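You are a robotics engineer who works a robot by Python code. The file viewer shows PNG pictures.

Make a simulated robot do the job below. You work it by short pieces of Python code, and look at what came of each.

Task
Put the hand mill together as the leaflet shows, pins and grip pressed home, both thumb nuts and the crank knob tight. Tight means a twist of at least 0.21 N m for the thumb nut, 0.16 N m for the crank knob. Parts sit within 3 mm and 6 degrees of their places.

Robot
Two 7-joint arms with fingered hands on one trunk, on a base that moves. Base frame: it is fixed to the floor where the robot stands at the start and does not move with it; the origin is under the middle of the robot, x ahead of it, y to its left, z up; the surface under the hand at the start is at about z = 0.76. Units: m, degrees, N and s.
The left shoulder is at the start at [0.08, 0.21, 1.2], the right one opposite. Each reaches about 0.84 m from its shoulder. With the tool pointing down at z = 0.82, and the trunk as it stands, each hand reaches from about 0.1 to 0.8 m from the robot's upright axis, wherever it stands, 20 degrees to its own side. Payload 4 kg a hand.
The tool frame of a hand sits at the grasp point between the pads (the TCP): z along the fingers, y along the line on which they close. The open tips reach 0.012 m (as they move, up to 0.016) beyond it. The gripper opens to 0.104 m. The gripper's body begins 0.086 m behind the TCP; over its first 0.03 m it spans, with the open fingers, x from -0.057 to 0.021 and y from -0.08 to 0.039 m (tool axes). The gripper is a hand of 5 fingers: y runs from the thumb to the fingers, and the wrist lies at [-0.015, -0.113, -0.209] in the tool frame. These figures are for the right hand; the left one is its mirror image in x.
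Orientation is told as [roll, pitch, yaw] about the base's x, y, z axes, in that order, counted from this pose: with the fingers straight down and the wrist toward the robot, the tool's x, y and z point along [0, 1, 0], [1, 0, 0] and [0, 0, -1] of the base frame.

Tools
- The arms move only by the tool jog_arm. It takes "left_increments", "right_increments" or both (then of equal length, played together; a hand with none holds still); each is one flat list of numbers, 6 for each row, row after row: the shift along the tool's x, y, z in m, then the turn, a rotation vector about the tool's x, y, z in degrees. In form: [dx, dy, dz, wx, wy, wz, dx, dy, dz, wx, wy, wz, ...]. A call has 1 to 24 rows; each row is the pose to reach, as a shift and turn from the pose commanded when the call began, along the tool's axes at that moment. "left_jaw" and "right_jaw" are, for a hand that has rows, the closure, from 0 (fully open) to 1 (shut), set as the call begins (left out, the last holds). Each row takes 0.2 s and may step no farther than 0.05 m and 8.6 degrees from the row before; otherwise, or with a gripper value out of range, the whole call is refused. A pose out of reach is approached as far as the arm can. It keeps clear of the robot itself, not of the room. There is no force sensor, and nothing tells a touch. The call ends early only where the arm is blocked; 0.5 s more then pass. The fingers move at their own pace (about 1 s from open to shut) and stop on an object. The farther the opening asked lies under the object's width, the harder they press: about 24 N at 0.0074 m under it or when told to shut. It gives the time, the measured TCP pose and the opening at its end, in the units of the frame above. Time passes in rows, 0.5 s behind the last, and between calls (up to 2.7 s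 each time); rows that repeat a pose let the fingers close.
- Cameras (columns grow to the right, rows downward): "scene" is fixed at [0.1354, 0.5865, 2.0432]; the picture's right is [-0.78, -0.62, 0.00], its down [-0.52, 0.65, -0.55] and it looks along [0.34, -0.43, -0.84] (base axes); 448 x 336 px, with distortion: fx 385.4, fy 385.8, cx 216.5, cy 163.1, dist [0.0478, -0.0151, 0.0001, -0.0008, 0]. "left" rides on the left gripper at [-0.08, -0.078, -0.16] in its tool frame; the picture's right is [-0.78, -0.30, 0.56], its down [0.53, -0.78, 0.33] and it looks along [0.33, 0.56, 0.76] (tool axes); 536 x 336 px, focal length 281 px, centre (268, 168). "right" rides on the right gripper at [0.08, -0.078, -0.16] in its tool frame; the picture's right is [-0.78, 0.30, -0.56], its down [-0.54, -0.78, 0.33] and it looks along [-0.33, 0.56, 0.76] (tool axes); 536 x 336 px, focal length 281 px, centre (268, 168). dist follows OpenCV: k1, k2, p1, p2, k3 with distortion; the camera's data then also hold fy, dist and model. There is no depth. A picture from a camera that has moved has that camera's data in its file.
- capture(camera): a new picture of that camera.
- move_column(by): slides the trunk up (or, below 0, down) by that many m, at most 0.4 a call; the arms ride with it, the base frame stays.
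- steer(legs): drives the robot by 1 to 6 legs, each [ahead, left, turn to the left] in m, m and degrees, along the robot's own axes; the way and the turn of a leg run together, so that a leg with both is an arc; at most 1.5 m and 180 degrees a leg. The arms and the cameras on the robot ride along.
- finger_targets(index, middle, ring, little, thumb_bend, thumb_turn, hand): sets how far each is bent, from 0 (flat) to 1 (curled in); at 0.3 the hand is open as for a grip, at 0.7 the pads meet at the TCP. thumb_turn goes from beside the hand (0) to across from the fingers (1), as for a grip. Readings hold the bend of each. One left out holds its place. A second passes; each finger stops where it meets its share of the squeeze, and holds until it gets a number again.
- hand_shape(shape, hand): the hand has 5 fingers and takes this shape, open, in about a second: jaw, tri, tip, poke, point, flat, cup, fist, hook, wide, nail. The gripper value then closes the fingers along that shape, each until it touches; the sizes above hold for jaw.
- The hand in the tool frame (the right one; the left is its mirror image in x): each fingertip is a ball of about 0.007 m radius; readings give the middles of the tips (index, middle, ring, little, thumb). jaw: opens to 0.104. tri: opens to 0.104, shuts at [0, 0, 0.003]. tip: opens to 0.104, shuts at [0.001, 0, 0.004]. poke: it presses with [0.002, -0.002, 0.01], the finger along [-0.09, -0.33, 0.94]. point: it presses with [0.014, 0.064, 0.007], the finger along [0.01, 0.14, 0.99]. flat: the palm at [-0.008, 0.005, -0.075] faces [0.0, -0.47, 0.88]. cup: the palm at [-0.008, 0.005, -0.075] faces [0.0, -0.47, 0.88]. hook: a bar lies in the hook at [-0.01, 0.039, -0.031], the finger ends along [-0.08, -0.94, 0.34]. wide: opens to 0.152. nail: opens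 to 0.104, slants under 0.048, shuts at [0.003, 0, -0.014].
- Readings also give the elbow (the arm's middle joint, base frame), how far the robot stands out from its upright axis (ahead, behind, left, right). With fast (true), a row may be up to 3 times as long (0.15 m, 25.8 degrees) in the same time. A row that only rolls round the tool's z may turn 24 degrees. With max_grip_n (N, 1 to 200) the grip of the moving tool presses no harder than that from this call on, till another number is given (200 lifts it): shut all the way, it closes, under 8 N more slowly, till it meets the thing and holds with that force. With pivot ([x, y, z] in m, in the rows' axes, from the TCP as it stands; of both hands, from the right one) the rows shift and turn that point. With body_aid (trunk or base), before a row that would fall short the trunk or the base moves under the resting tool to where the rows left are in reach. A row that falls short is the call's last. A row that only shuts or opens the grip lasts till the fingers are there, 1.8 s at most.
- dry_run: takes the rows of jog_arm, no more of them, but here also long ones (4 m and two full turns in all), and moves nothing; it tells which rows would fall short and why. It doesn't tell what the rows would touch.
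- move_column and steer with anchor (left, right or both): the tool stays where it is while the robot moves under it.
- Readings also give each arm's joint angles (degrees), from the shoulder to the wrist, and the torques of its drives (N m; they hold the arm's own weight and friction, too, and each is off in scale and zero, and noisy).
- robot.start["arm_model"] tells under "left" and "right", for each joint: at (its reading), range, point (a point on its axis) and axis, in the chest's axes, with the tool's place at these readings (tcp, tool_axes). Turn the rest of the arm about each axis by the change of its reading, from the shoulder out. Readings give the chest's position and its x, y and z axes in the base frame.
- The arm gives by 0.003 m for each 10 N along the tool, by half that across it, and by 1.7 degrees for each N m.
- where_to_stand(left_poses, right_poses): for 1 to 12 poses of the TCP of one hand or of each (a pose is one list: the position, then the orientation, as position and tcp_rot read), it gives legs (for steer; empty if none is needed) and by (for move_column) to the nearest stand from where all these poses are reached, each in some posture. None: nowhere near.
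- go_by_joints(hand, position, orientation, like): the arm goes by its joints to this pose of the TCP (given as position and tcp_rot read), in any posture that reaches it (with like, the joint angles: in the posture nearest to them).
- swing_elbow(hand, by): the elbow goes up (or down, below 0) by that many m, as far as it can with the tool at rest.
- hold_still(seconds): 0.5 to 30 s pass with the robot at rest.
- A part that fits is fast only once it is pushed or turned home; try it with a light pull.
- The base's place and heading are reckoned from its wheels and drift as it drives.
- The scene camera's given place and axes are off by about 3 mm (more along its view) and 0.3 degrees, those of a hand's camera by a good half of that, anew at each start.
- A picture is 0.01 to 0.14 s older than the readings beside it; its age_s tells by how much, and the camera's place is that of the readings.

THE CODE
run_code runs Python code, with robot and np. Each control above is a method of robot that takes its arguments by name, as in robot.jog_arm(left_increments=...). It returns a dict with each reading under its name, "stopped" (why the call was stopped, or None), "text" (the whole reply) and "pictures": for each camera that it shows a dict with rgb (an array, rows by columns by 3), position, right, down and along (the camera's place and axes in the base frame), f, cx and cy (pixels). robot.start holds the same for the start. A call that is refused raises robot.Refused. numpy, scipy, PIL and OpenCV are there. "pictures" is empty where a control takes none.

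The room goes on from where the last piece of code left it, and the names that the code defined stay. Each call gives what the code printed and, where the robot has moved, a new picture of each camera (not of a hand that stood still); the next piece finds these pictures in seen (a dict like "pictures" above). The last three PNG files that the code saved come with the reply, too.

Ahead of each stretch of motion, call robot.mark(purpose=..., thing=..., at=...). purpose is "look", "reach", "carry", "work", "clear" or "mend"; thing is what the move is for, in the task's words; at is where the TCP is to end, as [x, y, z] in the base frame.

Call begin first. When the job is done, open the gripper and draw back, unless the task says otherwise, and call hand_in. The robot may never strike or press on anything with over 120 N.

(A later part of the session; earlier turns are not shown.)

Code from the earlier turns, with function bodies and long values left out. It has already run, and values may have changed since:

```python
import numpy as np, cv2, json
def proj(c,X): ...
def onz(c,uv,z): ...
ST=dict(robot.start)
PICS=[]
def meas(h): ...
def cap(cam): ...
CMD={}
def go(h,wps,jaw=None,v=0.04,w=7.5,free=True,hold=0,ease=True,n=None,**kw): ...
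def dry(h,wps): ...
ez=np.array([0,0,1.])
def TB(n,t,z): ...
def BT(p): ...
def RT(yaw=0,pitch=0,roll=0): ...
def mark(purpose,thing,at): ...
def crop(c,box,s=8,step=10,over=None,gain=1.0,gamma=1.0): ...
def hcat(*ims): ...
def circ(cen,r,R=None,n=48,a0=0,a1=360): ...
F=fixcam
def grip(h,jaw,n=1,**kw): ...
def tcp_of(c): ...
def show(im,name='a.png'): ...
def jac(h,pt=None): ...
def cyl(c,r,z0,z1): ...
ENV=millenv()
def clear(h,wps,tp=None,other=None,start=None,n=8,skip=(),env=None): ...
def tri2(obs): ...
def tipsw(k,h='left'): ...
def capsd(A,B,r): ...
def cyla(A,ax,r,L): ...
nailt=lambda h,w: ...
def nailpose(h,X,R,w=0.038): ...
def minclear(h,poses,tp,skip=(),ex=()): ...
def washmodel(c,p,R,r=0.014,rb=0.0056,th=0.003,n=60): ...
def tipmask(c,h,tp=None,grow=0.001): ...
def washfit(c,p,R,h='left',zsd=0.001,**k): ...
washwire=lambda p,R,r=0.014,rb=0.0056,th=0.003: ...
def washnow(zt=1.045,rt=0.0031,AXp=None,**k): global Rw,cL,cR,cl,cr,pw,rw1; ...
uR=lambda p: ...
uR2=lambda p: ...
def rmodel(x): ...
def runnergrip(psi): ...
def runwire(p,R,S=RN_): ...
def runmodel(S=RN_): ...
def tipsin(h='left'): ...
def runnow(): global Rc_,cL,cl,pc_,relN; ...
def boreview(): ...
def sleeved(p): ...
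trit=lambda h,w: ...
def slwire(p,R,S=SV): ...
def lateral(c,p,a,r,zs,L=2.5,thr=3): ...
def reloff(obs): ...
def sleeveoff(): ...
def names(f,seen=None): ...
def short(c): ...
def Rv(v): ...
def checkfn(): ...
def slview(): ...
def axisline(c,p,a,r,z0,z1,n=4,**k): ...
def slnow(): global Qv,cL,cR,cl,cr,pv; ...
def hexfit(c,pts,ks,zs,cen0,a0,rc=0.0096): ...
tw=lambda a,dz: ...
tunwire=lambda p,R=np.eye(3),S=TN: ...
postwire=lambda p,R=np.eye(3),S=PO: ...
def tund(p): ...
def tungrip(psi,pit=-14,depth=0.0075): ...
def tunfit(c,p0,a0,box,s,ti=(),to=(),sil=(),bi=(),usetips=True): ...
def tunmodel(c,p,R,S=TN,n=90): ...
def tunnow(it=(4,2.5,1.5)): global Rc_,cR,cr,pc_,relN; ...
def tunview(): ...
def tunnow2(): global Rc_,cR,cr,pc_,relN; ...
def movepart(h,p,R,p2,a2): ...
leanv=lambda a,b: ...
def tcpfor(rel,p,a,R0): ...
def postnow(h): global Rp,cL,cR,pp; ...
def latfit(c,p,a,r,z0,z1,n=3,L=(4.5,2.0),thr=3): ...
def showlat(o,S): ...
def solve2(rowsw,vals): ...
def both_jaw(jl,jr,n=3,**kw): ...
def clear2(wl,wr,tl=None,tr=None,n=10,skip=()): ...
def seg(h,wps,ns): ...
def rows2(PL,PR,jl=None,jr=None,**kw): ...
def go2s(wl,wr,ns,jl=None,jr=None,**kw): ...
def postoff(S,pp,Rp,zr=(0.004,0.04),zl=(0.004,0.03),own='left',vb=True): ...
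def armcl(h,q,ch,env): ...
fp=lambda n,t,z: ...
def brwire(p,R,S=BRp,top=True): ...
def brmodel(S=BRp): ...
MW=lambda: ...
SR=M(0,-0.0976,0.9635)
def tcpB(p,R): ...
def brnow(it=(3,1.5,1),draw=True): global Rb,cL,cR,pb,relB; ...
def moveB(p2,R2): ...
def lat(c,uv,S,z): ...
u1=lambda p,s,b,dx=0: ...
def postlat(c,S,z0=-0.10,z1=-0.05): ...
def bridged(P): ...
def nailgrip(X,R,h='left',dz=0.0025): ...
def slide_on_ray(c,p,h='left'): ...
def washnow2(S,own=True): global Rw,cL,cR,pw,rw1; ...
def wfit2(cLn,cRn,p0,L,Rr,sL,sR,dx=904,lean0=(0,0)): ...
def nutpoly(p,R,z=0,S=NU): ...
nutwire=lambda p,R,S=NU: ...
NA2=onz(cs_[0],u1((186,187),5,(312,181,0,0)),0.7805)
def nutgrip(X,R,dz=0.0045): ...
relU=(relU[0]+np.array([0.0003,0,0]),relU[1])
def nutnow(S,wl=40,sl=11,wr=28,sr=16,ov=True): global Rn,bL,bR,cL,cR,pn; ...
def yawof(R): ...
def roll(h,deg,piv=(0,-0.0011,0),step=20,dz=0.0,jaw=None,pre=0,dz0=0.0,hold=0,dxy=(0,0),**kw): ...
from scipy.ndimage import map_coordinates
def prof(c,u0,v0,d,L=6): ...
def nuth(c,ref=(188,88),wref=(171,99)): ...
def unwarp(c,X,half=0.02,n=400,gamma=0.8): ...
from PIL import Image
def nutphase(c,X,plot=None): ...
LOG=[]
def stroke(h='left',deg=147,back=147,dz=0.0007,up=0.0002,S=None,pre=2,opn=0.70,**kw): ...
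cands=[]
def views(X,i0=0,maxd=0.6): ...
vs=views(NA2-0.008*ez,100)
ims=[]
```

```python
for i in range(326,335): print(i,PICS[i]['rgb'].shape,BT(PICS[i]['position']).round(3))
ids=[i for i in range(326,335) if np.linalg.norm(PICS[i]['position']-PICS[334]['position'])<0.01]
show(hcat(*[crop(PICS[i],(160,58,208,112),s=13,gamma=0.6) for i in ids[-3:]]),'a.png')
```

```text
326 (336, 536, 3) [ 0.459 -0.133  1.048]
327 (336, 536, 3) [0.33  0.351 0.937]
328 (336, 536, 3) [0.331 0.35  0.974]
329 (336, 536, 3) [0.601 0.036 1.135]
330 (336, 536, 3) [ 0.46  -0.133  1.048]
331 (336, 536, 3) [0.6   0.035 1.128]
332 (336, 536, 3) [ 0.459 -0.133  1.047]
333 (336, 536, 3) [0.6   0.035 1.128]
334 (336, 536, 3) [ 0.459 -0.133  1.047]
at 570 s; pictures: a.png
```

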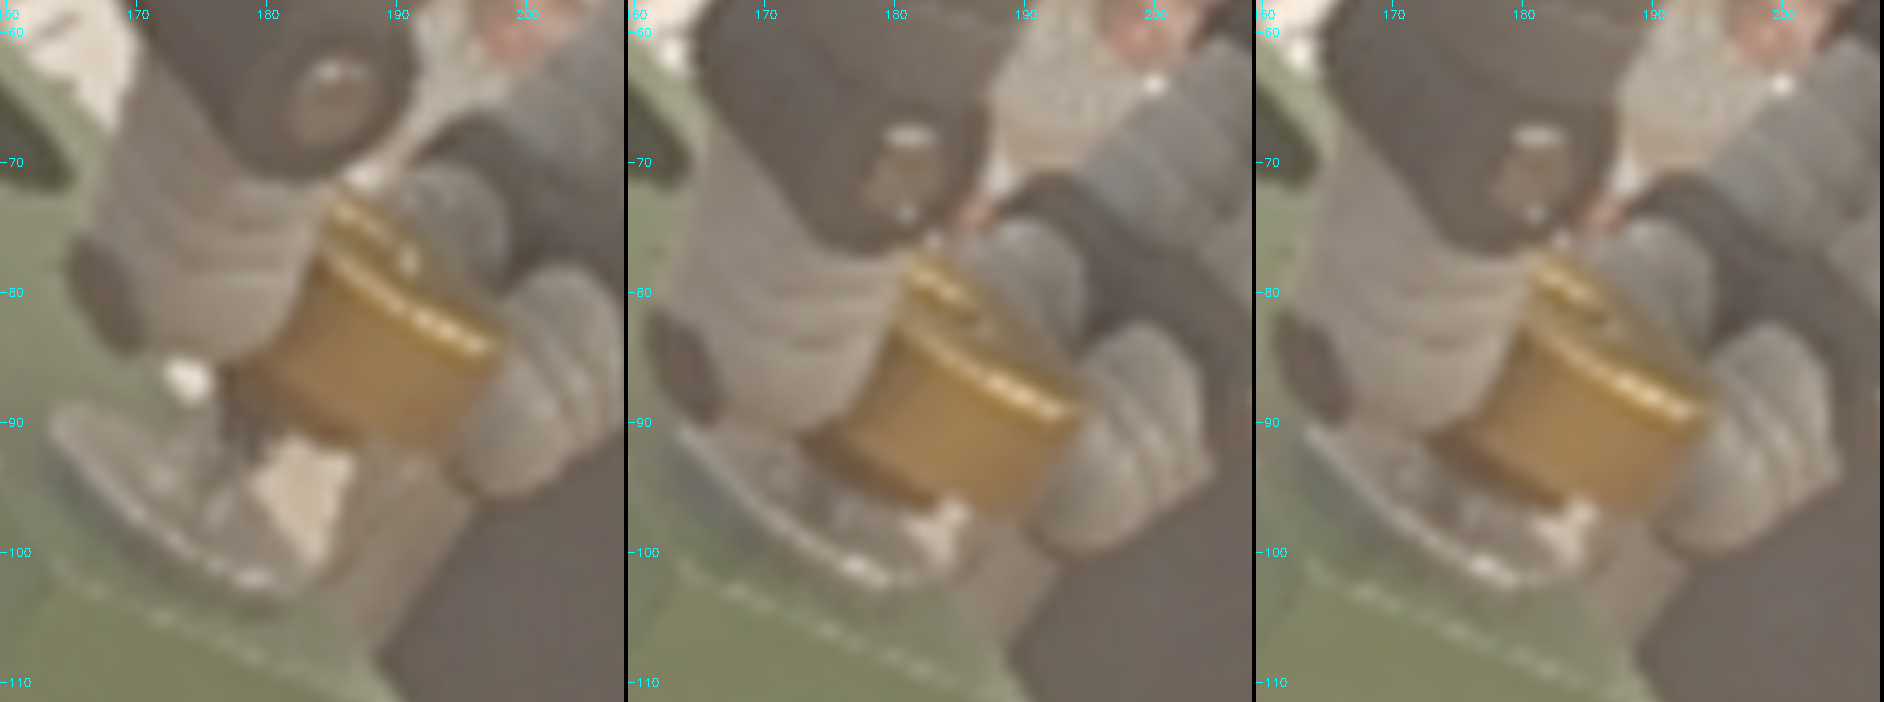

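```python
def nuth(c,u0=190.5,v0=89):
    g_=c['rgb'].astype(float).mean(2);vs_=np.arange(v0-3,v0+8,0.05);best=[]
    pr=np.mean([map_coordinates(g_,[vs_+0.45*k,np.full_like(vs_,u0+k)],order=3) for k in (-1.5,-0.75,0,0.75,1.5)],0);return round(float(vs_[pr.argmax()]),2)
print([nuth(PICS[i]) for i in (334,336,340,343,346,349)])
mark('work','thumb nut',CMD['left'][0]-0.0015*ez)
cs=[]
for it in range(3):
    stroke(step=23,dz=0.0006,up=0.0001);cs.append(F(cap('right')));print('h',nuth(cs[-1],189.5,90))
    if abs(LOG[-2].get('tq',0))>9: break
show(hcat(*[crop(c,(160,68,204,112),s=14,gamma=0.8) for c in cs]),'b.png')
ims=[]
for c in LOG[-6::2]:
    pt,Rt=tcp_of(c);ims.append(unwarp(c,pt+Rt@relU[0],n=560))
Image.fromarray(np.hstack(ims)).save('a.png')
```

```text
[88.3, 88.7, 89.2, 89.45, 89.95, 90.3]
left T [0.6306 0.1441 0.9648] yaw -92.3 cmd -92.0 w 0.0216 err [ 1.1  2.1 -1. ] stopped None t 573.0 tq [-2.17, 18.86, 0.2, 4.33, 1.72, 0.23, -0.01]
pic 350 left
  held [[-0.0086, 0.0162, 0.0047], [0.0088, 0.0156, 0.0029], [0.0001, -0.0187, 0.004]] (np.float64(20.6), np.float64(0.19))
left T [0.6317 0.1447 0.965 ] yaw 55.0 cmd 55.0 w 0.0321 err [ 1.6  0.8 -0.9] stopped None t 576.0 tq [-0.48, 19.02, -1.67, 4.29, -0.85, -0.05, 0.06]
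pic 351 left
  open (np.float64(25.5), np.float64(0.05))
pic 352 right
h 90.25
left T [0.6289 0.1439 0.9654] yaw -92.0 cmd -92.0 w 0.0204 err [-0.5  2.   0.1] stopped None t 578.6 tq [-1.72, 18.12, -0.52, 3.51, 1.4, 0.41, 0.01]
pic 353 left
  held [[-0.009, 0.0167, 0.0039], [0.0096, 0.0155, 0.0038], [-0.0007, -0.0206, 0.0032]] (np.float64(16.9), np.float64(0.19))
left T [0.6302 0.1438 0.9648] yaw 54.9 cmd 55.0 w 0.0307 err [ 0.1 -0.1 -0.6] stopped None t 581.6 tq [-0.38, 19.08, -1.63, 4.28, -0.92, -0.05, 0.04]
pic 354 left
  open (np.float64(13.4), np.float64(0.18))
pic 355 right
h 90.6
left T [0.6304 0.1439 0.9651] yaw -91.7 cmd -92.0 w 0.0207 err [1.  2.  0.3] stopped None t 584.3 tq [-3.2, 19.63, -0.36, 4.72, 1.94, 0.66, 0.07]
pic 356 left
  held [[-0.0089, 0.0176, 0.0038], [0.0086, 0.0156, 0.003], [-0.0003, -0.0202, 0.0031]] (np.float64(8.6), np.float64(0.15))
left T [0.6317 0.1448 0.9642] yaw 55.4 cmd 55.0 w 0.0326 err [ 1.6  0.9 -0.7] stopped None t 587.4 tq [-0.58, 18.36, -1.86, 4.36, -0.78, 0.03, 0.0]
pic 357 left
  open (np.float64(8.5), np.float64(0.11))
pic 358 right
h 91.25
at 587 s; pictures: scene, b.png, a.png
```

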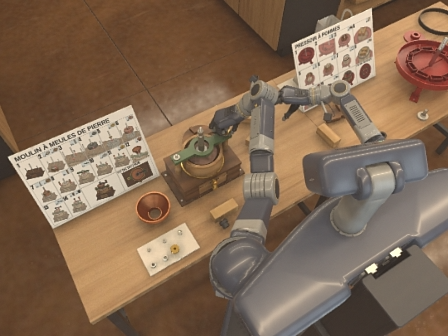

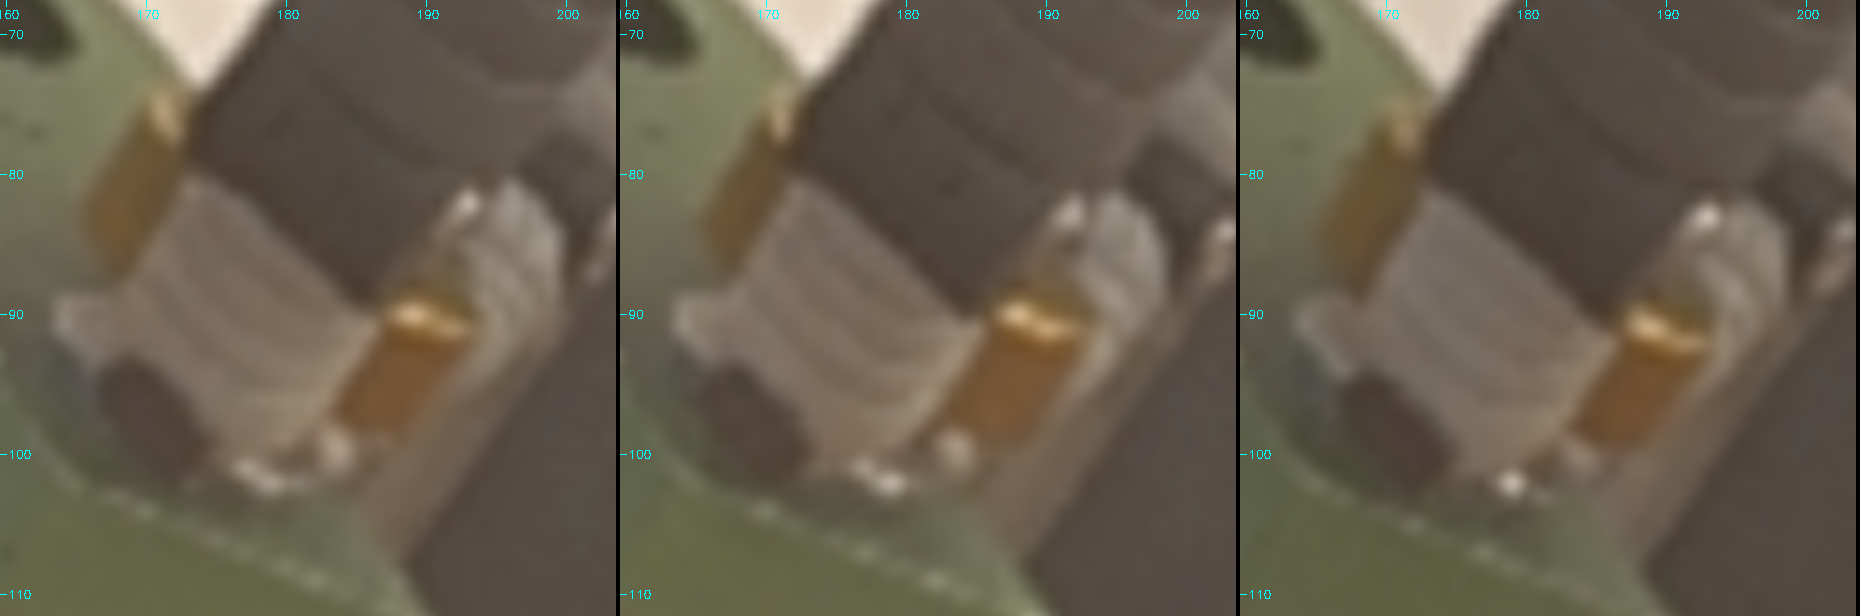

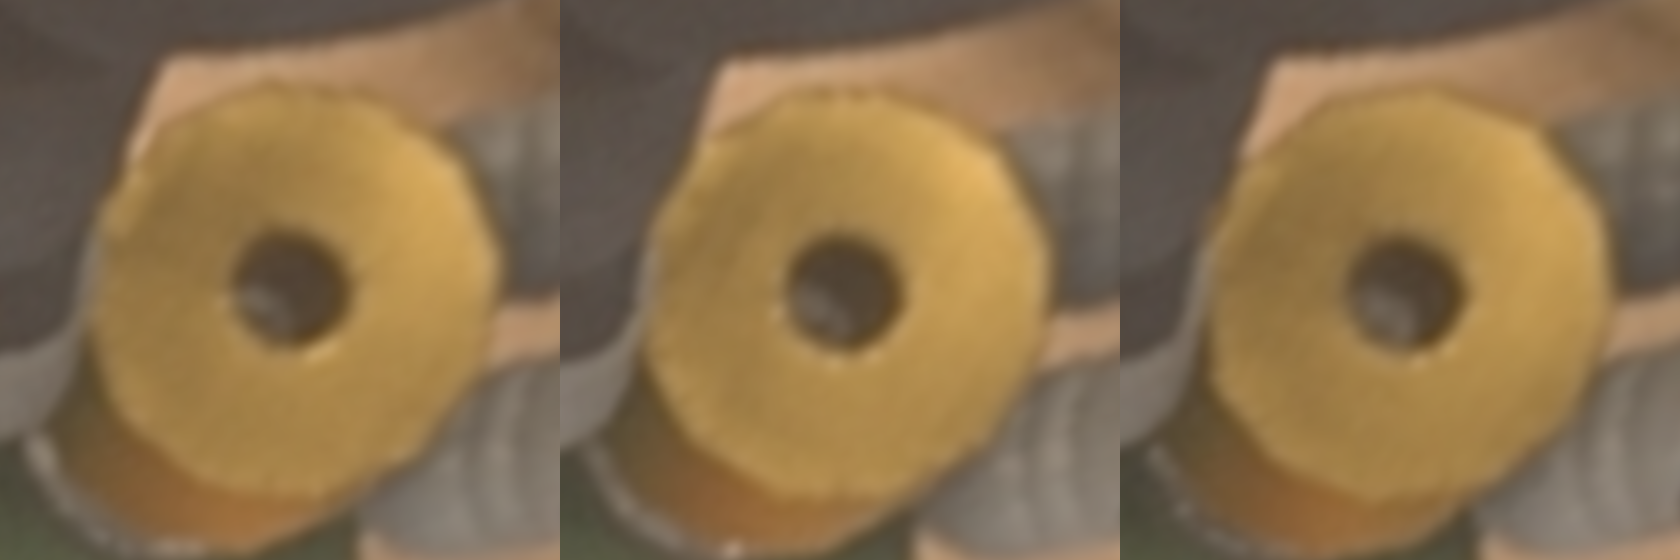

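```python
PH=[8.6]
def strokes(n,deg=147,h='left',dz=0.0005,up=0.0001,ref=None,dxy=(0,0)):
    for it in range(n):
        roll(h,deg,jaw=1,pre=2,dz=dz,step=23)
        ca=F(cap(h));pt,Rt=tcp_of(ca);ph=nutphase(ca,pt+Rt@relU[0])[0];LOG.append(ca);tq7=ST[h+'_joint torques'][6]
        slip=(PH[-1]+deg-3-ph+15)%30-15;PH.append(ph)
        print('  phase',ph,'slip',round(slip,1),'tq7',tq7,np.array(ST[h+'_fingertips'])[[0,1,4]].tolist())
        if abs(tq7)>0.19: print('RESISTS');return True
        roll(h,-deg,jaw=0.70,pre=1,dz0=-up,step=23,dxy=dxy if it==0 else (0,0))
        cr_=F(cap('right'));CS.append(cr_)
        if ref is not None: print('  height',nuth(cr_,*ref))
    return False
CS=[]
mark('work','thumb nut',CMD['left'][0]-0.0015*ez)
strokes(4,ref=(189.5,91),dxy=(0.0002,0.0006))
show(hcat(*[crop(c,(160,68,204,112),s=10,gamma=0.8) for c in CS[-4:]]),'b.png')
ims=[]
for c in LOG[-4:]:
    pt,Rt=tcp_of(c);ims.append(unwarp(c,pt+Rt@relU[0],n=440))
Image.fromarray(np.hstack(ims)).save('a.png')
```

```text
left T [0.6284 0.142  0.9642] yaw -92.1 cmd -92.0 w 0.0212 err [-1.1  0.  -0.2] stopped None t 590.1 tq [-0.69, 20.64, -0.28, 4.5, 1.39, 1.12, -0.07]
pic 359 left
  phase 9.9 slip -7.3 tq7 -0.07 [[-0.0078, 0.0148, 0.004], [0.0084, 0.0146, 0.0042], [-0.0002, -0.0216, 0.0031]]
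left T [0.6314 0.1453 0.9651] yaw 55.2 cmd 55.0 w 0.0311 err [1.1 0.7 0.6] stopped None t 592.9 tq [-0.6, 18.36, -1.68, 4.62, -0.82, -0.02, -0.04]
pic 360 right
  height 91.55
left T [0.6302 0.1423 0.9647] yaw -92.0 cmd -92.0 w 0.019 err [ 0.5 -0.2  0.7] stopped None t 596.1 tq [-0.29, 17.94, -0.91, 4.34, 0.25, 0.38, -0.07]
pic 361 left
  phase 21.7 slip 12.2 tq7 -0.07 [[-0.0079, 0.0144, 0.0041], [0.0078, 0.016, 0.0039], [-0.0008, -0.0195, 0.0026]]
left T [0.6285 0.1444 0.9647] yaw 55.1 cmd 55.0 w 0.0304 err [-1.8 -0.2  0.6] stopped None t 599.4 tq [-0.32, 19.09, -2.06, 3.87, -0.85, 0.11, 0.07]
pic 362 right
  height 92.4
left T [0.6302 0.1443 0.9654] yaw -91.7 cmd -92.0 w 0.0216 err [0.5 1.8 1.8] stopped None t 602.5 tq [-1.85, 17.43, -0.58, 3.34, 1.23, 0.11, 0.07]
pic 363 left
  phase 19.7 slip -4.0 tq7 0.07 [[-0.0088, 0.0171, 0.0028], [0.0086, 0.0166, 0.0026], [-0.0005, -0.0188, 0.0024]]
left T [0.6298 0.144  0.9631] yaw 55.4 cmd 55.0 w 0.0307 err [-0.5 -0.5 -0.6] stopped None t 605.4 tq [-0.56, 19.48, -2.16, 3.87, -0.95, -0.03, 0.02]
pic 364 right
  height 92.55
left T [0.6303 0.1437 0.9636] yaw -91.4 cmd -92.0 w 0.0212 err [0.6 1.1 0.4] stopped None t 608.2 tq [-0.2, 20.06, -0.85, 4.32, 0.88, 1.16, -0.47]
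pic 365 left
  phase 4.4 slip 9.3 tq7 -0.47 [[-0.008, 0.017, 0.0044], [0.0092, 0.0158, 0.0034], [-0.0079, -0.0189, 0.0037]]
RESISTS
at 608 s; pictures: scene, left, b.png, a.png
```

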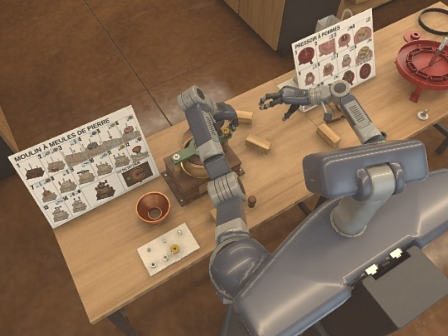

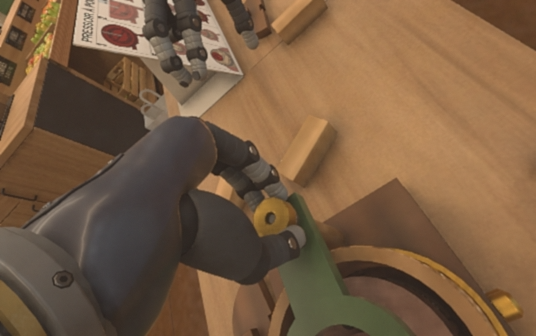

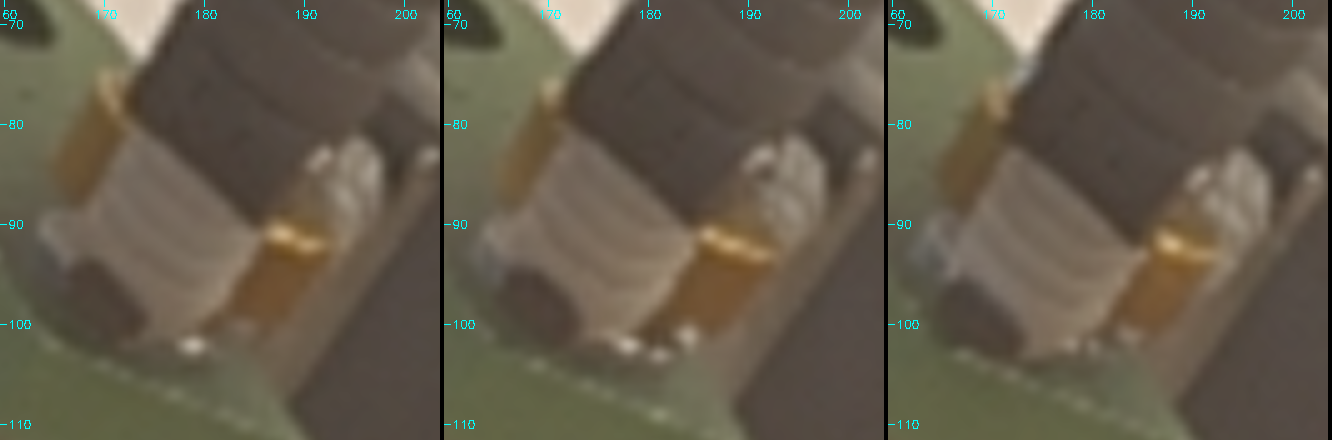

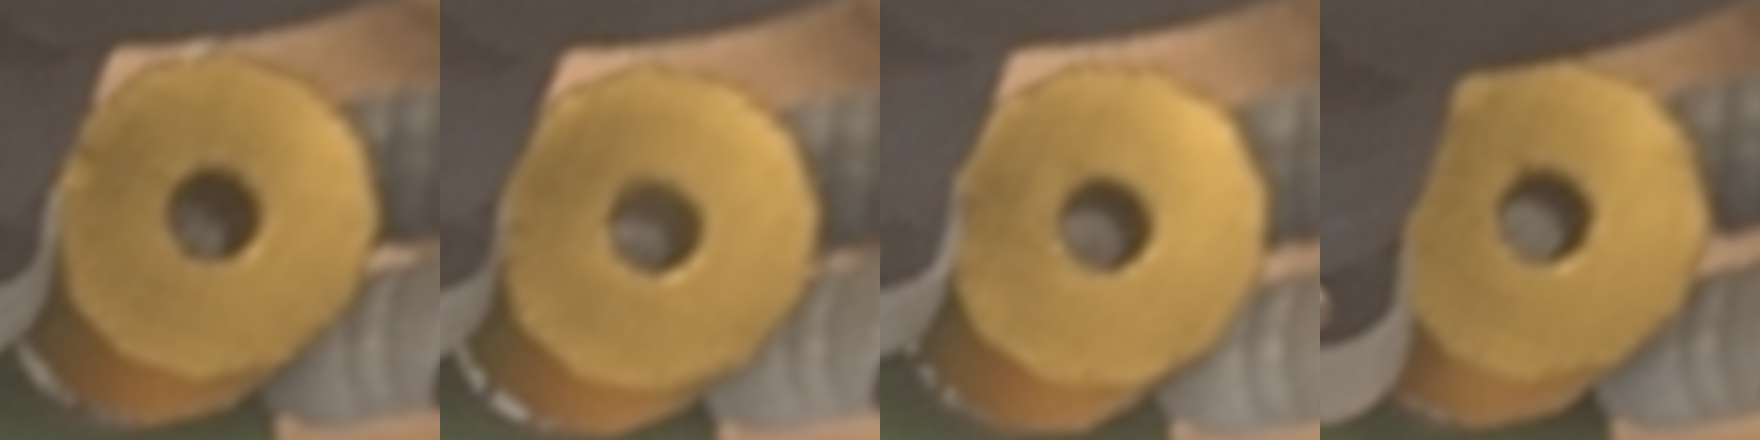

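```python
pm,Rm=meas('left');J=jac('left',pm+Rm@np.array([0,-0.0011,0.003]))
print(J.round(3))
base=np.mean([[-1.58,20.34,-0.1,4.63,1.31,0.74,-0.07],[-0.99,19.42,-0.12,4.16,1.18,1.16,-0.13],[-2.17,18.86,0.2,4.33,1.72,0.23,-0.01],[-1.72,18.12,-0.52,3.51,1.4,0.41,0.01],[-3.2,19.63,-0.36,4.72,1.94,0.66,0.07],[-0.69,20.64,-0.28,4.5,1.39,1.12,-0.07],[-0.29,17.94,-0.91,4.34,0.25,0.38,-0.07],[-1.85,17.43,-0.58,3.34,1.23,0.11,0.07]],0)
d=np.array(ST['left_joint torques'])-base;w_=1/np.array([1,1,.7,.7,.2,.2,.05])
A_=J[[0,1,2,5]].T;x_=np.linalg.lstsq(A_*w_[:,None],d*w_,rcond=None)[0];print('F',BT(x_[:3]).round(1),'Mz',x_[3].round(2),(A_@x_-d).round(2))
cR=F(cap('right'));show(crop(cR,(152,59,208,115),s=16,gamma=0.8),'a.png')
```

```text
[[ 0.611  0.845 -0.595  0.959 -0.656  0.873 -0.447]
 [ 1.008 -0.863 -0.444 -0.293 -1.094 -0.286  0.716]
 [ 0.002  1.143 -0.274  0.837 -0.075  0.492 -0.38 ]
 [-0.001 -0.713 -0.658 -0.555 -0.831 -0.531  0.222]
 [-0.001 -0.701  0.669 -0.742  0.513 -0.616  0.562]
 [ 1.    -0.002  0.347  0.377 -0.215  0.582  0.797]]
F [ 0.9  0.2 -0.4] Mz -0.13 [-1.03 -0.59  0.07  0.41 -0.02  0.01  0.  ]
pic 366 right
at 608 s; pictures: a.png
```

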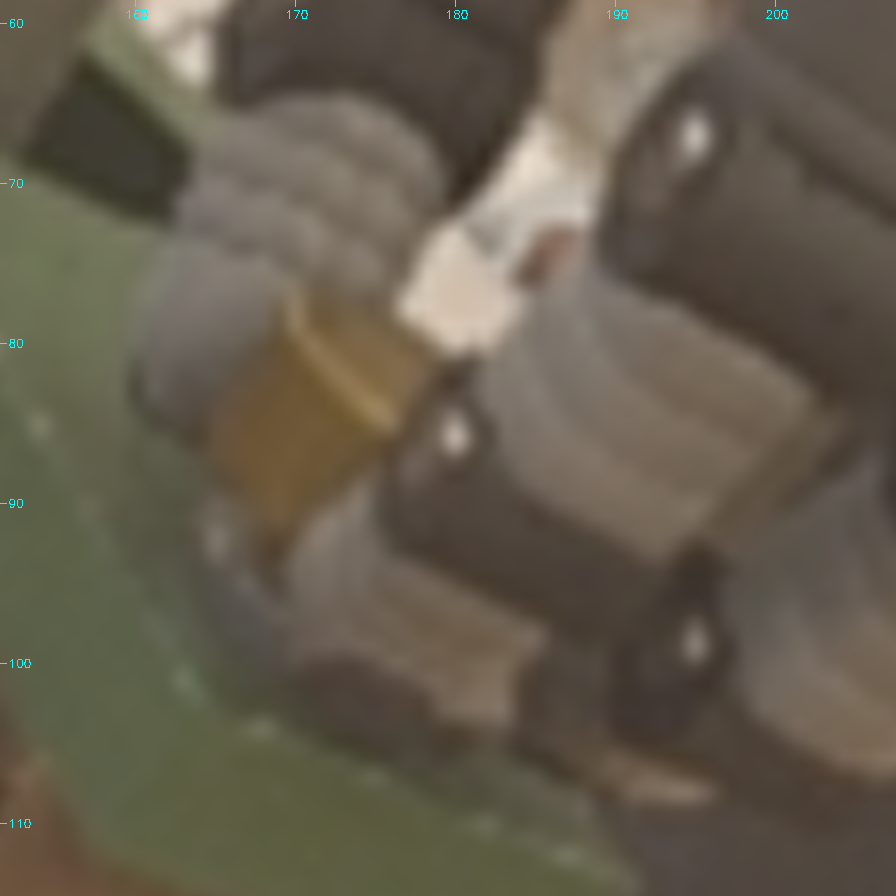

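```python
J=jac('left',np.array([0,-0.0011,0.003]))
print(J.round(3))
A_=J[[0,1,2,5]].T;x_=np.linalg.lstsq(A_*w_[:,None],d*w_,rcond=None)[0];print('F',BT(x_[:3]).round(1),'Mz',x_[3].round(2),(A_@x_-d).round(2))
print(ST['left_bend'],ST['left_width'])
```

```text
[[ 0.447  0.175 -0.013  0.188 -0.13   0.189 -0.04 ]
 [ 0.381 -0.18  -0.033  0.001 -0.164 -0.145  0.003]
 [ 0.001  0.586  0.038  0.28   0.111  0.019  0.009]
 [-0.001 -0.713 -0.658 -0.555 -0.831 -0.531  0.222]
 [-0.001 -0.701  0.669 -0.742  0.513 -0.616  0.562]
 [ 1.    -0.002  0.347  0.377 -0.215  0.582  0.797]]
F [ 3.7  1.1 -0.3] Mz -0.36 [-0.09 -0.45  0.34  0.39  0.01 -0.   -0.  ]
[0.63, 0.64, 1.0, 1.0, 0.62, 0.98] 0.0212
at 608 s; pictures: none, as the robot has not moved
```

```python
mark('work','thumb nut',CMD['left'][0])
roll('left',-45,jaw=0.70,pre=1,step=23)
c_a=F(cap('left'));pt,Rt=tcp_of(c_a);print('phase open',nutphase(c_a,pt+Rt@relU[0]));Tb=np.array(ST['left_joint torques'])
roll('left',30,jaw=1,pre=3,step=10,max_grip_n=22)
c_b=F(cap('left'));pt,Rt=tcp_of(c_b);print('phase held',nutphase(c_b,pt+Rt@relU[0]),np.array(ST['left_fingertips'])[[0,1,4]].tolist())
def twist(h,t0,pt=(0,-0.0011,0.003)):
    J=jac(h,np.array(pt));d=np.array(ST[h+'_joint torques'])-t0;w_=1/np.array([1,1.2,.7,.7,.25,.25,.05]);A_=J[[0,1,2,5]].T
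    x_=np.linalg.lstsq(A_*w_[:,None],d*w_,rcond=None)[0];print('F',BT(x_[:3]).round(1),'Mz',x_[3].round(2),'q7 only',round(d[6]/J[5,6],2),(A_@x_-d).round(2))
twist('left',Tb)
ims=[]
for c in (LOG[-1],c_a,c_b):
    pt,Rt=tcp_of(c);ims.append(unwarp(c,pt+Rt@relU[0],n=560))
Image.fromarray(np.hstack(ims)).save('a.png')
```

```text
left T [0.6304 0.1438 0.9637] yaw -46.6 cmd -47.0 w 0.0324 err [-0.1  1.   0.5] stopped None t 610.2 tq [-0.39, 17.04, -1.66, 3.93, 0.38, 0.62, 0.02]
pic 367 left
phase open (np.float64(3.9), np.float64(0.19), np.float64(0.13), 97, np.float64(14.31))
left T [0.6335 0.1441 0.9629] yaw -76.5 cmd -77.0 w 0.0191 err [ 3.6  1.6 -0.3] stopped None t 612.3 tq [-2.83, 18.15, -1.58, 3.74, 1.7, -0.91, -0.01]
pic 368 left
phase held (np.float64(7.7), np.float64(0.08), np.float64(0.19), 91, np.float64(14.39)) [[-0.0095, 0.0166, 0.0041], [0.0108, 0.0119, 0.0032], [-0.0072, -0.018, 0.0024]]
F [-6.9 -1.1  4.2] Mz -0.4 q7 only -0.04 [-0.45 -0.04 -0.4   0.21 -0.07  0.    0.  ]
at 612 s; pictures: scene, left, a.png
```

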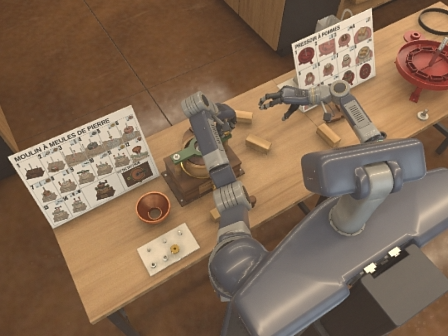

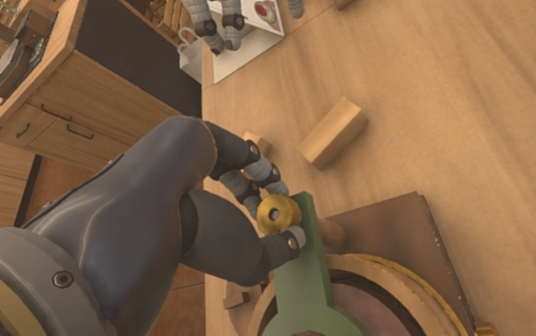

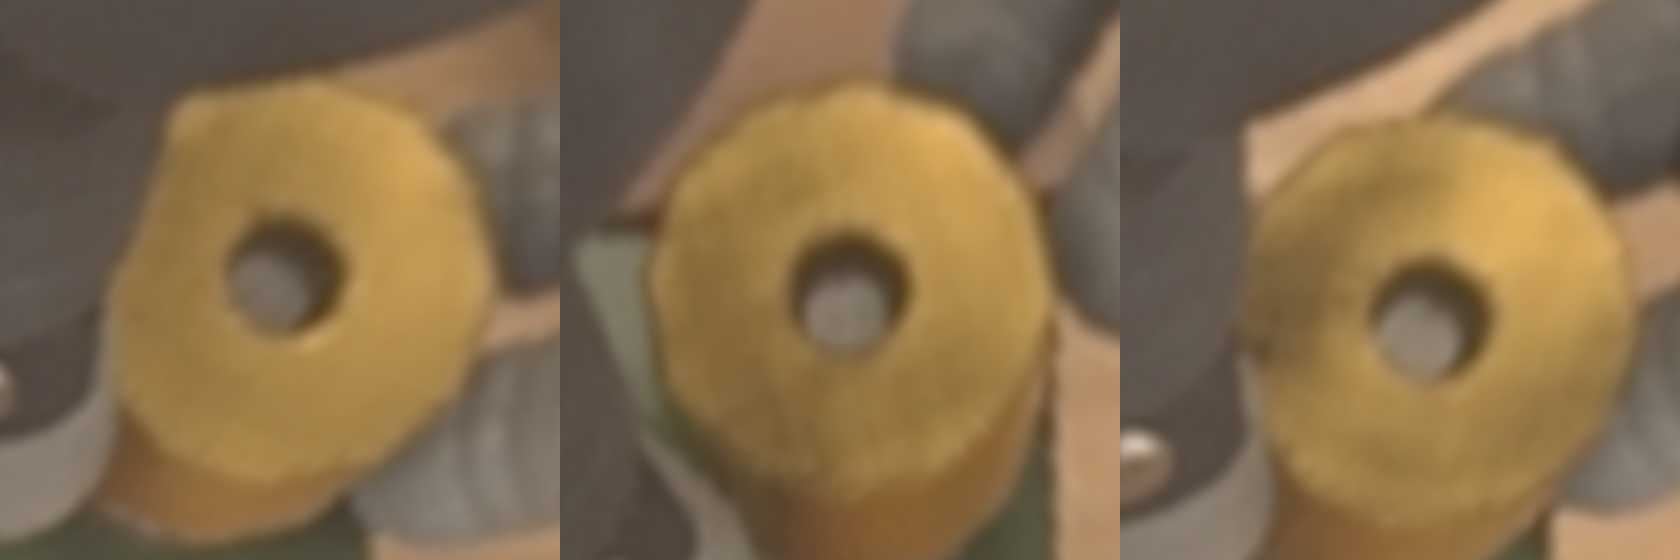

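```python
roll('left',16,step=8)
c_c=F(cap('left'));pt,Rt=tcp_of(c_c);print('phase held',nutphase(c_c,pt+Rt@relU[0]),np.array(ST['left_fingertips'])[[0,1,4]].tolist())
twist('left',base)
ims=[]
for c in (c_a,c_b,c_c):
    pt,Rt=tcp_of(c);ims.append(unwarp(c,pt+Rt@relU[0],n=560))
Image.fromarray(np.hstack(ims)).save('a.png')
```

```text
left T [0.6326 0.1441 0.9629] yaw -91.9 cmd -93.0 w 0.0187 err [ 3.   1.6 -0.3] stopped None t 613.3 tq [-2.19, 18.74, -0.47, 3.23, 1.54, -1.48, -0.01]
pic 369 left
phase held (np.float64(4.9), np.float64(0.13), np.float64(0.24), 95, np.float64(14.42)) [[-0.0095, 0.0175, 0.004], [0.0102, 0.0134, 0.0024], [-0.0047, -0.018, 0.0015]]
F [-7.6  3.   2.3] Mz -0.33 q7 only 0.02 [-0.29 -0.4   0.    0.35 -0.02 -0.   -0.  ]
at 613 s; pictures: scene, left, a.png
```

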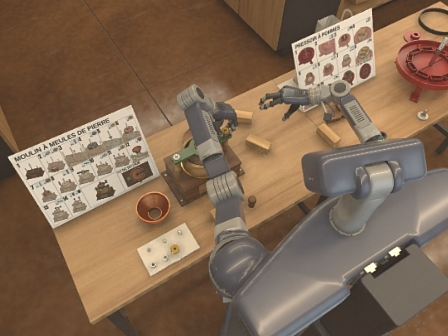

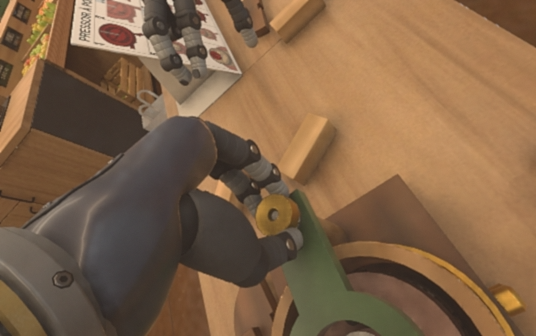

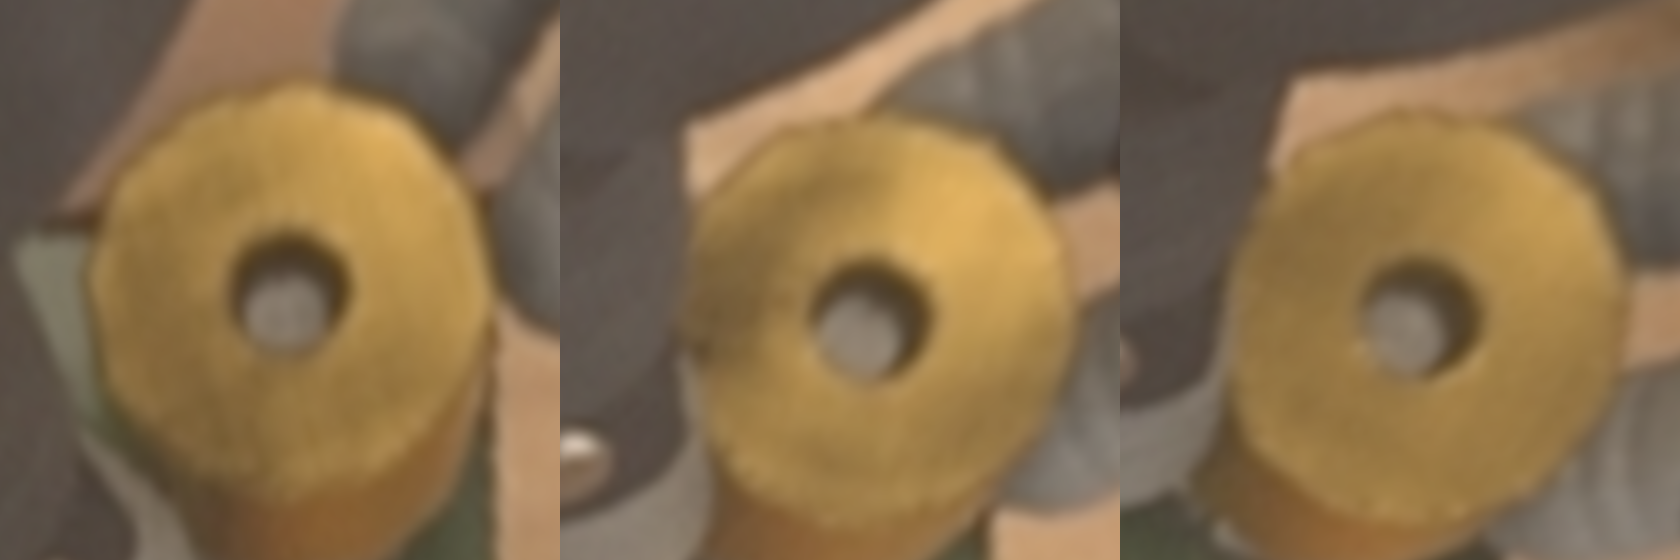

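```python
roll('left',-45,jaw=0.70,pre=1,step=23)
c_a=F(cap('left'));Tb=np.array(ST['left_joint torques'])
roll('left',45,jaw=1,pre=3,step=12,max_grip_n=24)
c_b=F(cap('left'));print(np.array(ST['left_fingertips'])[[0,1,4]].tolist())
twist('left',base)
import cv2
def polyview(c,X=None,n=560):
    pt,Rt=tcp_of(c);im=unwarp(c,pt+Rt@relU[0] if X is None else X,n=n).copy()
    sub=im[n//2-110:n//2+110,n//2-110:n//2+110,0].astype(float);thr=(np.percentile(sub,5)+np.percentile(sub,80))/2
    yel=im[n//2-110:n//2+110,n//2-110:n//2+110].astype(float);yy=(yel[...,0]+yel[...,1])/2-yel[...,2];m=yy<(np.percentile(yy,5)+np.percentile(yy,80))/2
    cy_,cx_=np.argwhere(m).mean(0)+n//2-110
    for a_ in range(0,360,30):
        s_,c__=np.sin(np.radians(a_)),-np.cos(np.radians(a_));cv2.line(im,(int(cx_+s_*n*0.39),int(cy_+c__*n*0.39)),(int(cx_+s_*n*0.43),int(cy_+c__*n*0.43)),(0,255,255),1)
    return im
Image.fromarray(np.hstack([polyview(c) for c in (c_c,c_a,c_b)])).save('a.png')
```

```text
left T [0.6294 0.1425 0.9633] yaw -47.6 cmd -48.0 w 0.0299 err [-1.1 -0.4  0.1] stopped None t 615.0 tq [-0.41, 17.26, -2.07, 3.95, 0.42, 0.7, 0.01]
pic 370 left
left T [0.6327 0.1442 0.9626] yaw -92.4 cmd -93.0 w 0.0156 err [ 3.   1.7 -0.6] stopped None t 617.7 tq [-5.26, 17.93, -0.74, 3.27, 2.31, -1.57, 0.07]
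pic 371 left
[[-0.0111, 0.0176, 0.0037], [0.0103, 0.0122, 0.0029], [-0.0077, -0.0167, 0.0026]]
F [-9.1 -0.8  1.8] Mz -0.35 q7 only 0.12 [ 0.36  0.19  0.39 -0.3   0.04 -0.   -0.  ]
at 618 s; pictures: scene, left, a.png
```

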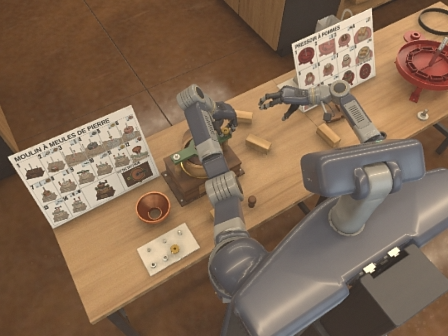

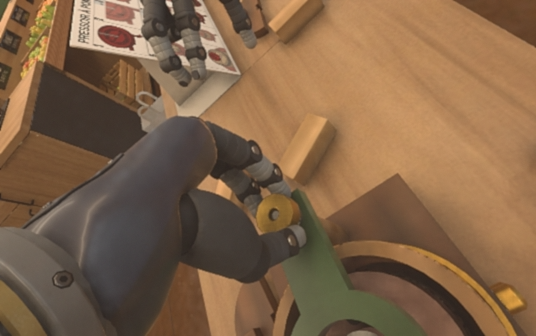

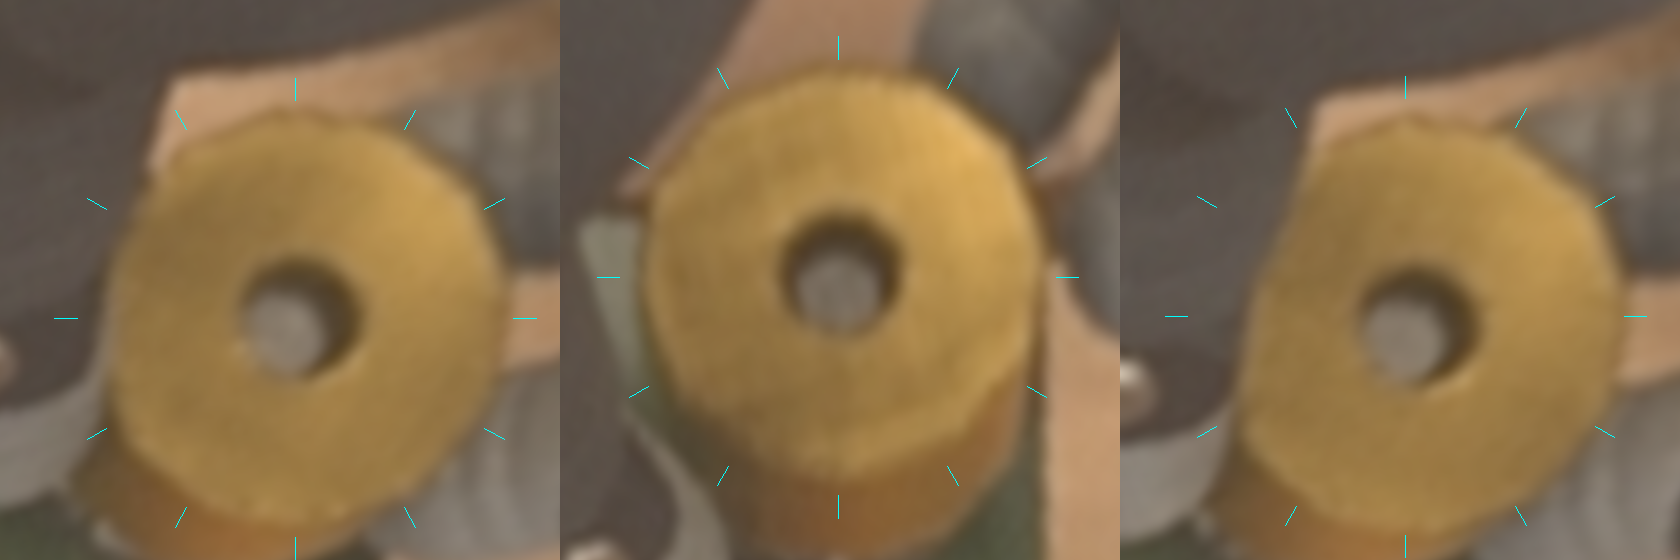

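```python
ENV.pop('nutB',None)
ENV['nutR']=cyl(SR[:2],0.015,0.95,0.968) if False else cyla(np.r_[SR[:2],0.9505],ez,0.015,0.0175)
print(list(ENV))
pg,Rg=nutgrip(NA2,RT(0));print(BT(pg))
p0,R0=CMD['left']
wps=[(p0+0.03*ez,RT(-88)),(TB(0.54,0.17,1.01),RT(-55)),(TB(0.44,0.33,0.93),RT(-15)),(pg+0.06*ez,RT(0)),(pg+0.03*ez,RT(0))]
clear('left',wps,tp=trit('left',0.038),other=CMD['right'])
print(dry('left',wps))
```

```text
['base', 'ring', 'spindle', 'studL', 'studR', 'knobs', 'pinF', 'table', 'block', 'grip', 'postL', 'knob', 'hopper', 'leaflet', 'pinN', 'blockS', 'crank', 'cpeg', 'half', 'bed', 'nutA', 'foot', 'runner', 'sleeve', 'tun', 'postR', 'bridge', 'hoA', 'hoB', 'stand', 'standB', 'standA', 'nutR']
[0.4076 0.478  0.7795]
left {'nutR': (3, np.float64(0.12), 51), 'bridge': (9, np.float64(0.12), 51), 'studR': (14, np.float64(0.12), 51), 'nutA': (20, np.float64(5.0), 51), 'standB': (25, np.float64(5.0), 27), 'postR': (28, np.float64(0.12), 51)}
every row is in reach
left fingertips at the last pose, as now bent (base frame): [[0.562, 0.282, 0.805], [0.566, 0.303, 0.806], [0.555, 0.323, 0.874], [0.558, 0.335, 0.88], [0.532, 0.296, 0.806]]
{'stopped': None, 'text': 'every row is in reach\nleft fingertips at the last pose, as now bent (base frame): [[0.562, 0.282, 0.805], [0.566, 0.303, 0.806], [0.555, 0.323, 0.874], [0.558, 0.335, 0.88], [0.532, 0.296, 0.806]]', 'every row is in reach': '', 'left fingertips at the last pose, as now bent (base frame)': [[0.562, 0.282, 0.805], [0.566, 0.303, 0.806], [0.555, 0.323, 0.874], [0.558, 0.335, 0.88], [0.532, 0.296, 0.806]], 'pictures': {}}
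at 618 s; pictures: scene
```

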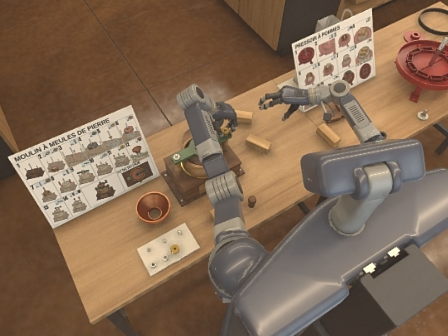

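```python
mark('clear','thumb nut',p0+0.03*ez)
grip('left',0.635,1,max_grip_n=14)
mark('reach','thumb nut',pg)
go('left',[(wps[0][0],wps[0][1],0.02)]+wps[1:],hold=1)
cL=F(cap('left'));cR=F(cap('right'))
u_,v_=proj(cL,NA2[None])[0];bL=(int(u_-45),int(v_-45),int(u_+45),int(v_+45))
show(hcat(crop(cL,bL,s=10,over=[circ(NA2,0.0147),circ(NA2,0.0044)],gamma=0.8),crop(cR,(152,59,208,115),s=16,gamma=0.8)),'a.png')
```

```text
left grip w 0.0381 bend [0.55, 0.55, 0.97, 0.97, 0.55, 1.0] err [-0.6 -0.2 -1.1] t 619.2
[[-0.0093  0.0265  0.0043]
 [ 0.0084  0.0263  0.0042]
 [ 0.0254 -0.0074 -0.0579]
 [ 0.0372 -0.0069 -0.0645]
 [-0.0007 -0.0267  0.0025]]
left T [0.4081 0.4789 0.809 ] w 0.0377 err mm [ 0.5  0.9 -0.5] deg [-0.2  0.2 -0.1] t 623.8
pic 372 left
pic 373 right
at 624 s; pictures: scene, left, a.png
```

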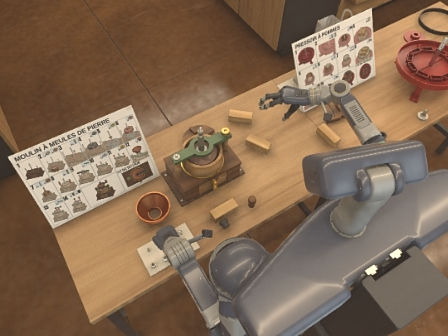

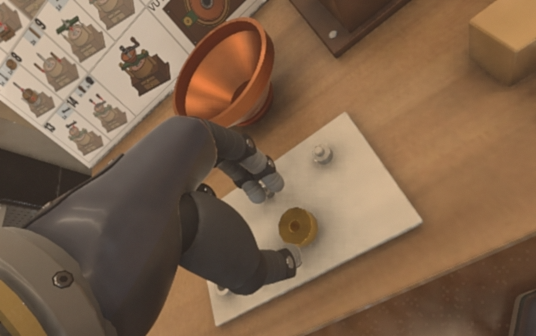

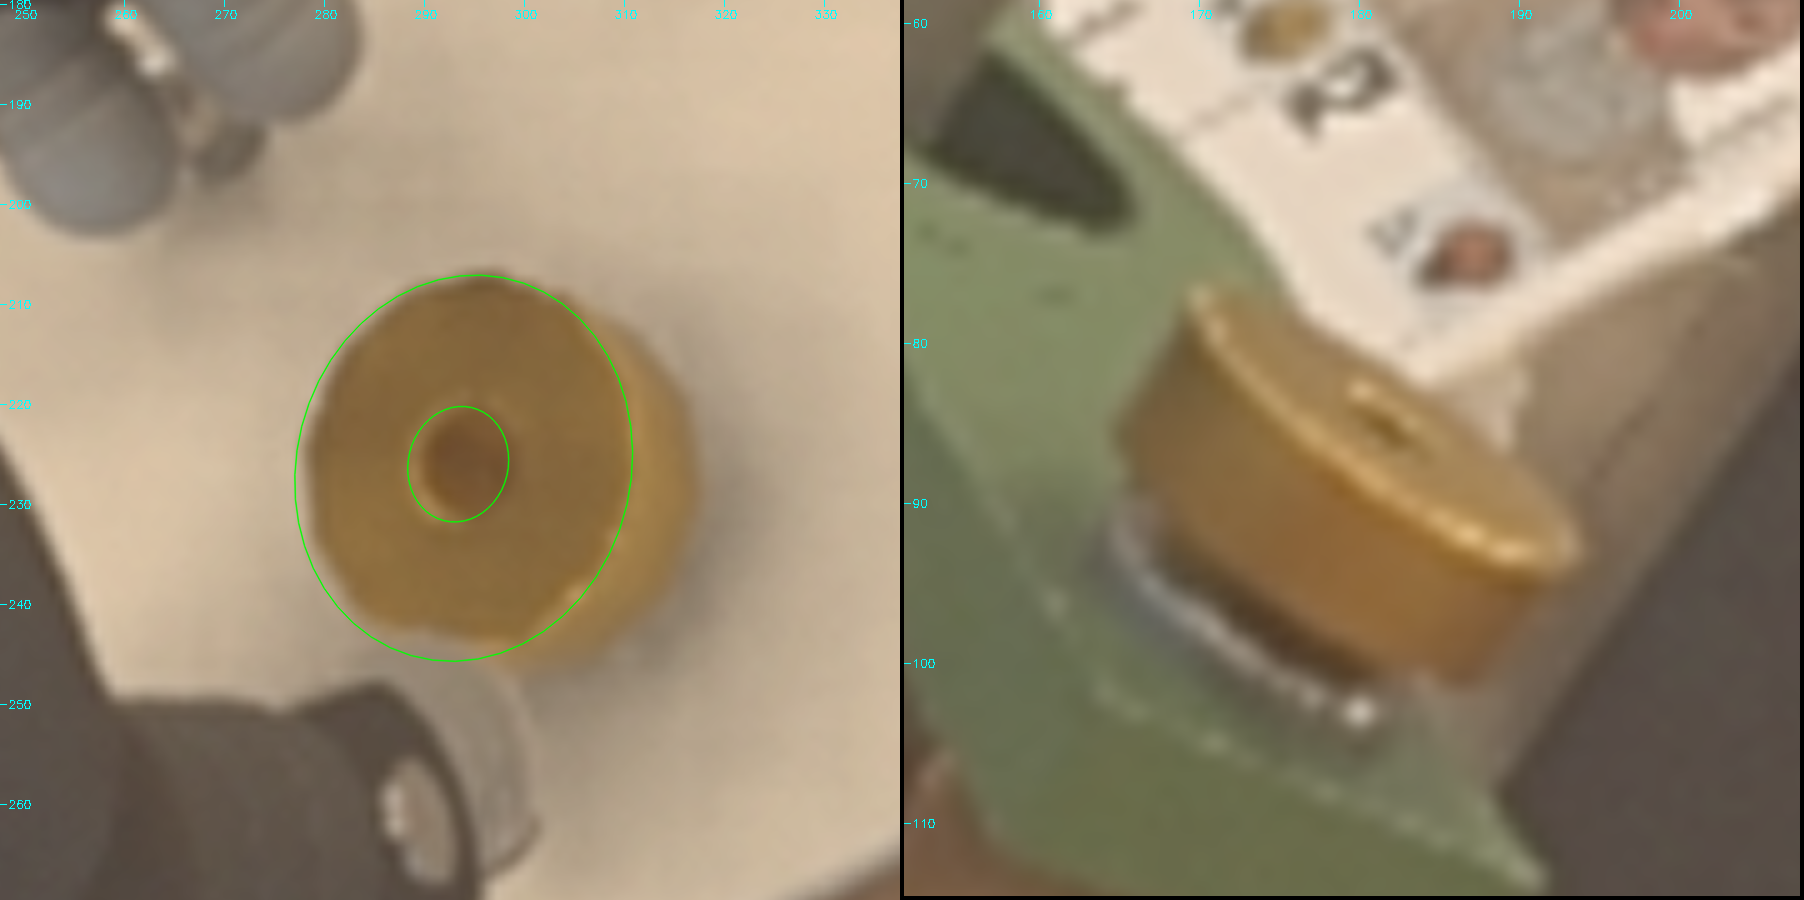

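```python
uv=proj(cL,NA2[None])[0]+[0.9,-0.4];NA3=onz(cL,uv[0],uv[1],NA2[2]) if onz.__code__.co_argcount==4 else onz(cL,uv,NA2[2]);print(BT(NA3))
pg,Rg=nutgrip(NA3,RT(0))
mark('reach','thumb nut',pg)
go('left',[(pg+0.01*ez,Rg,0.02),(pg,Rg,0.01)],hold=1)
grip('left',1,2,max_grip_n=14)
cL=F(cap('left'));pt,Rt=tcp_of(cL)
show(crop(cL,(236,180,316,260),s=11,over=nutwire(pt+Rt@relU[0],Rt@relU[1]),gamma=0.8),'a.png')
```

```text
[0.4065 0.4772 0.7805]
left T [0.4065 0.4785 0.7788] w 0.0377 err mm [-1.1  1.3 -0.7] deg [-0.2  0.2 -0.1] t 624.6
left grip w 0.0201 bend [0.63, 0.63, 1.0, 1.0, 0.61, 1.0] err [-0.8  1.  -0.7] t 626.3
[[-0.0088  0.0153  0.0039]
 [ 0.0076  0.0173  0.0025]
 [ 0.0234 -0.0068 -0.062 ]
 [ 0.0364 -0.0079 -0.0671]
 [ 0.     -0.0193  0.0023]]
pic 374 left
at 626 s; pictures: scene, left, a.png
```

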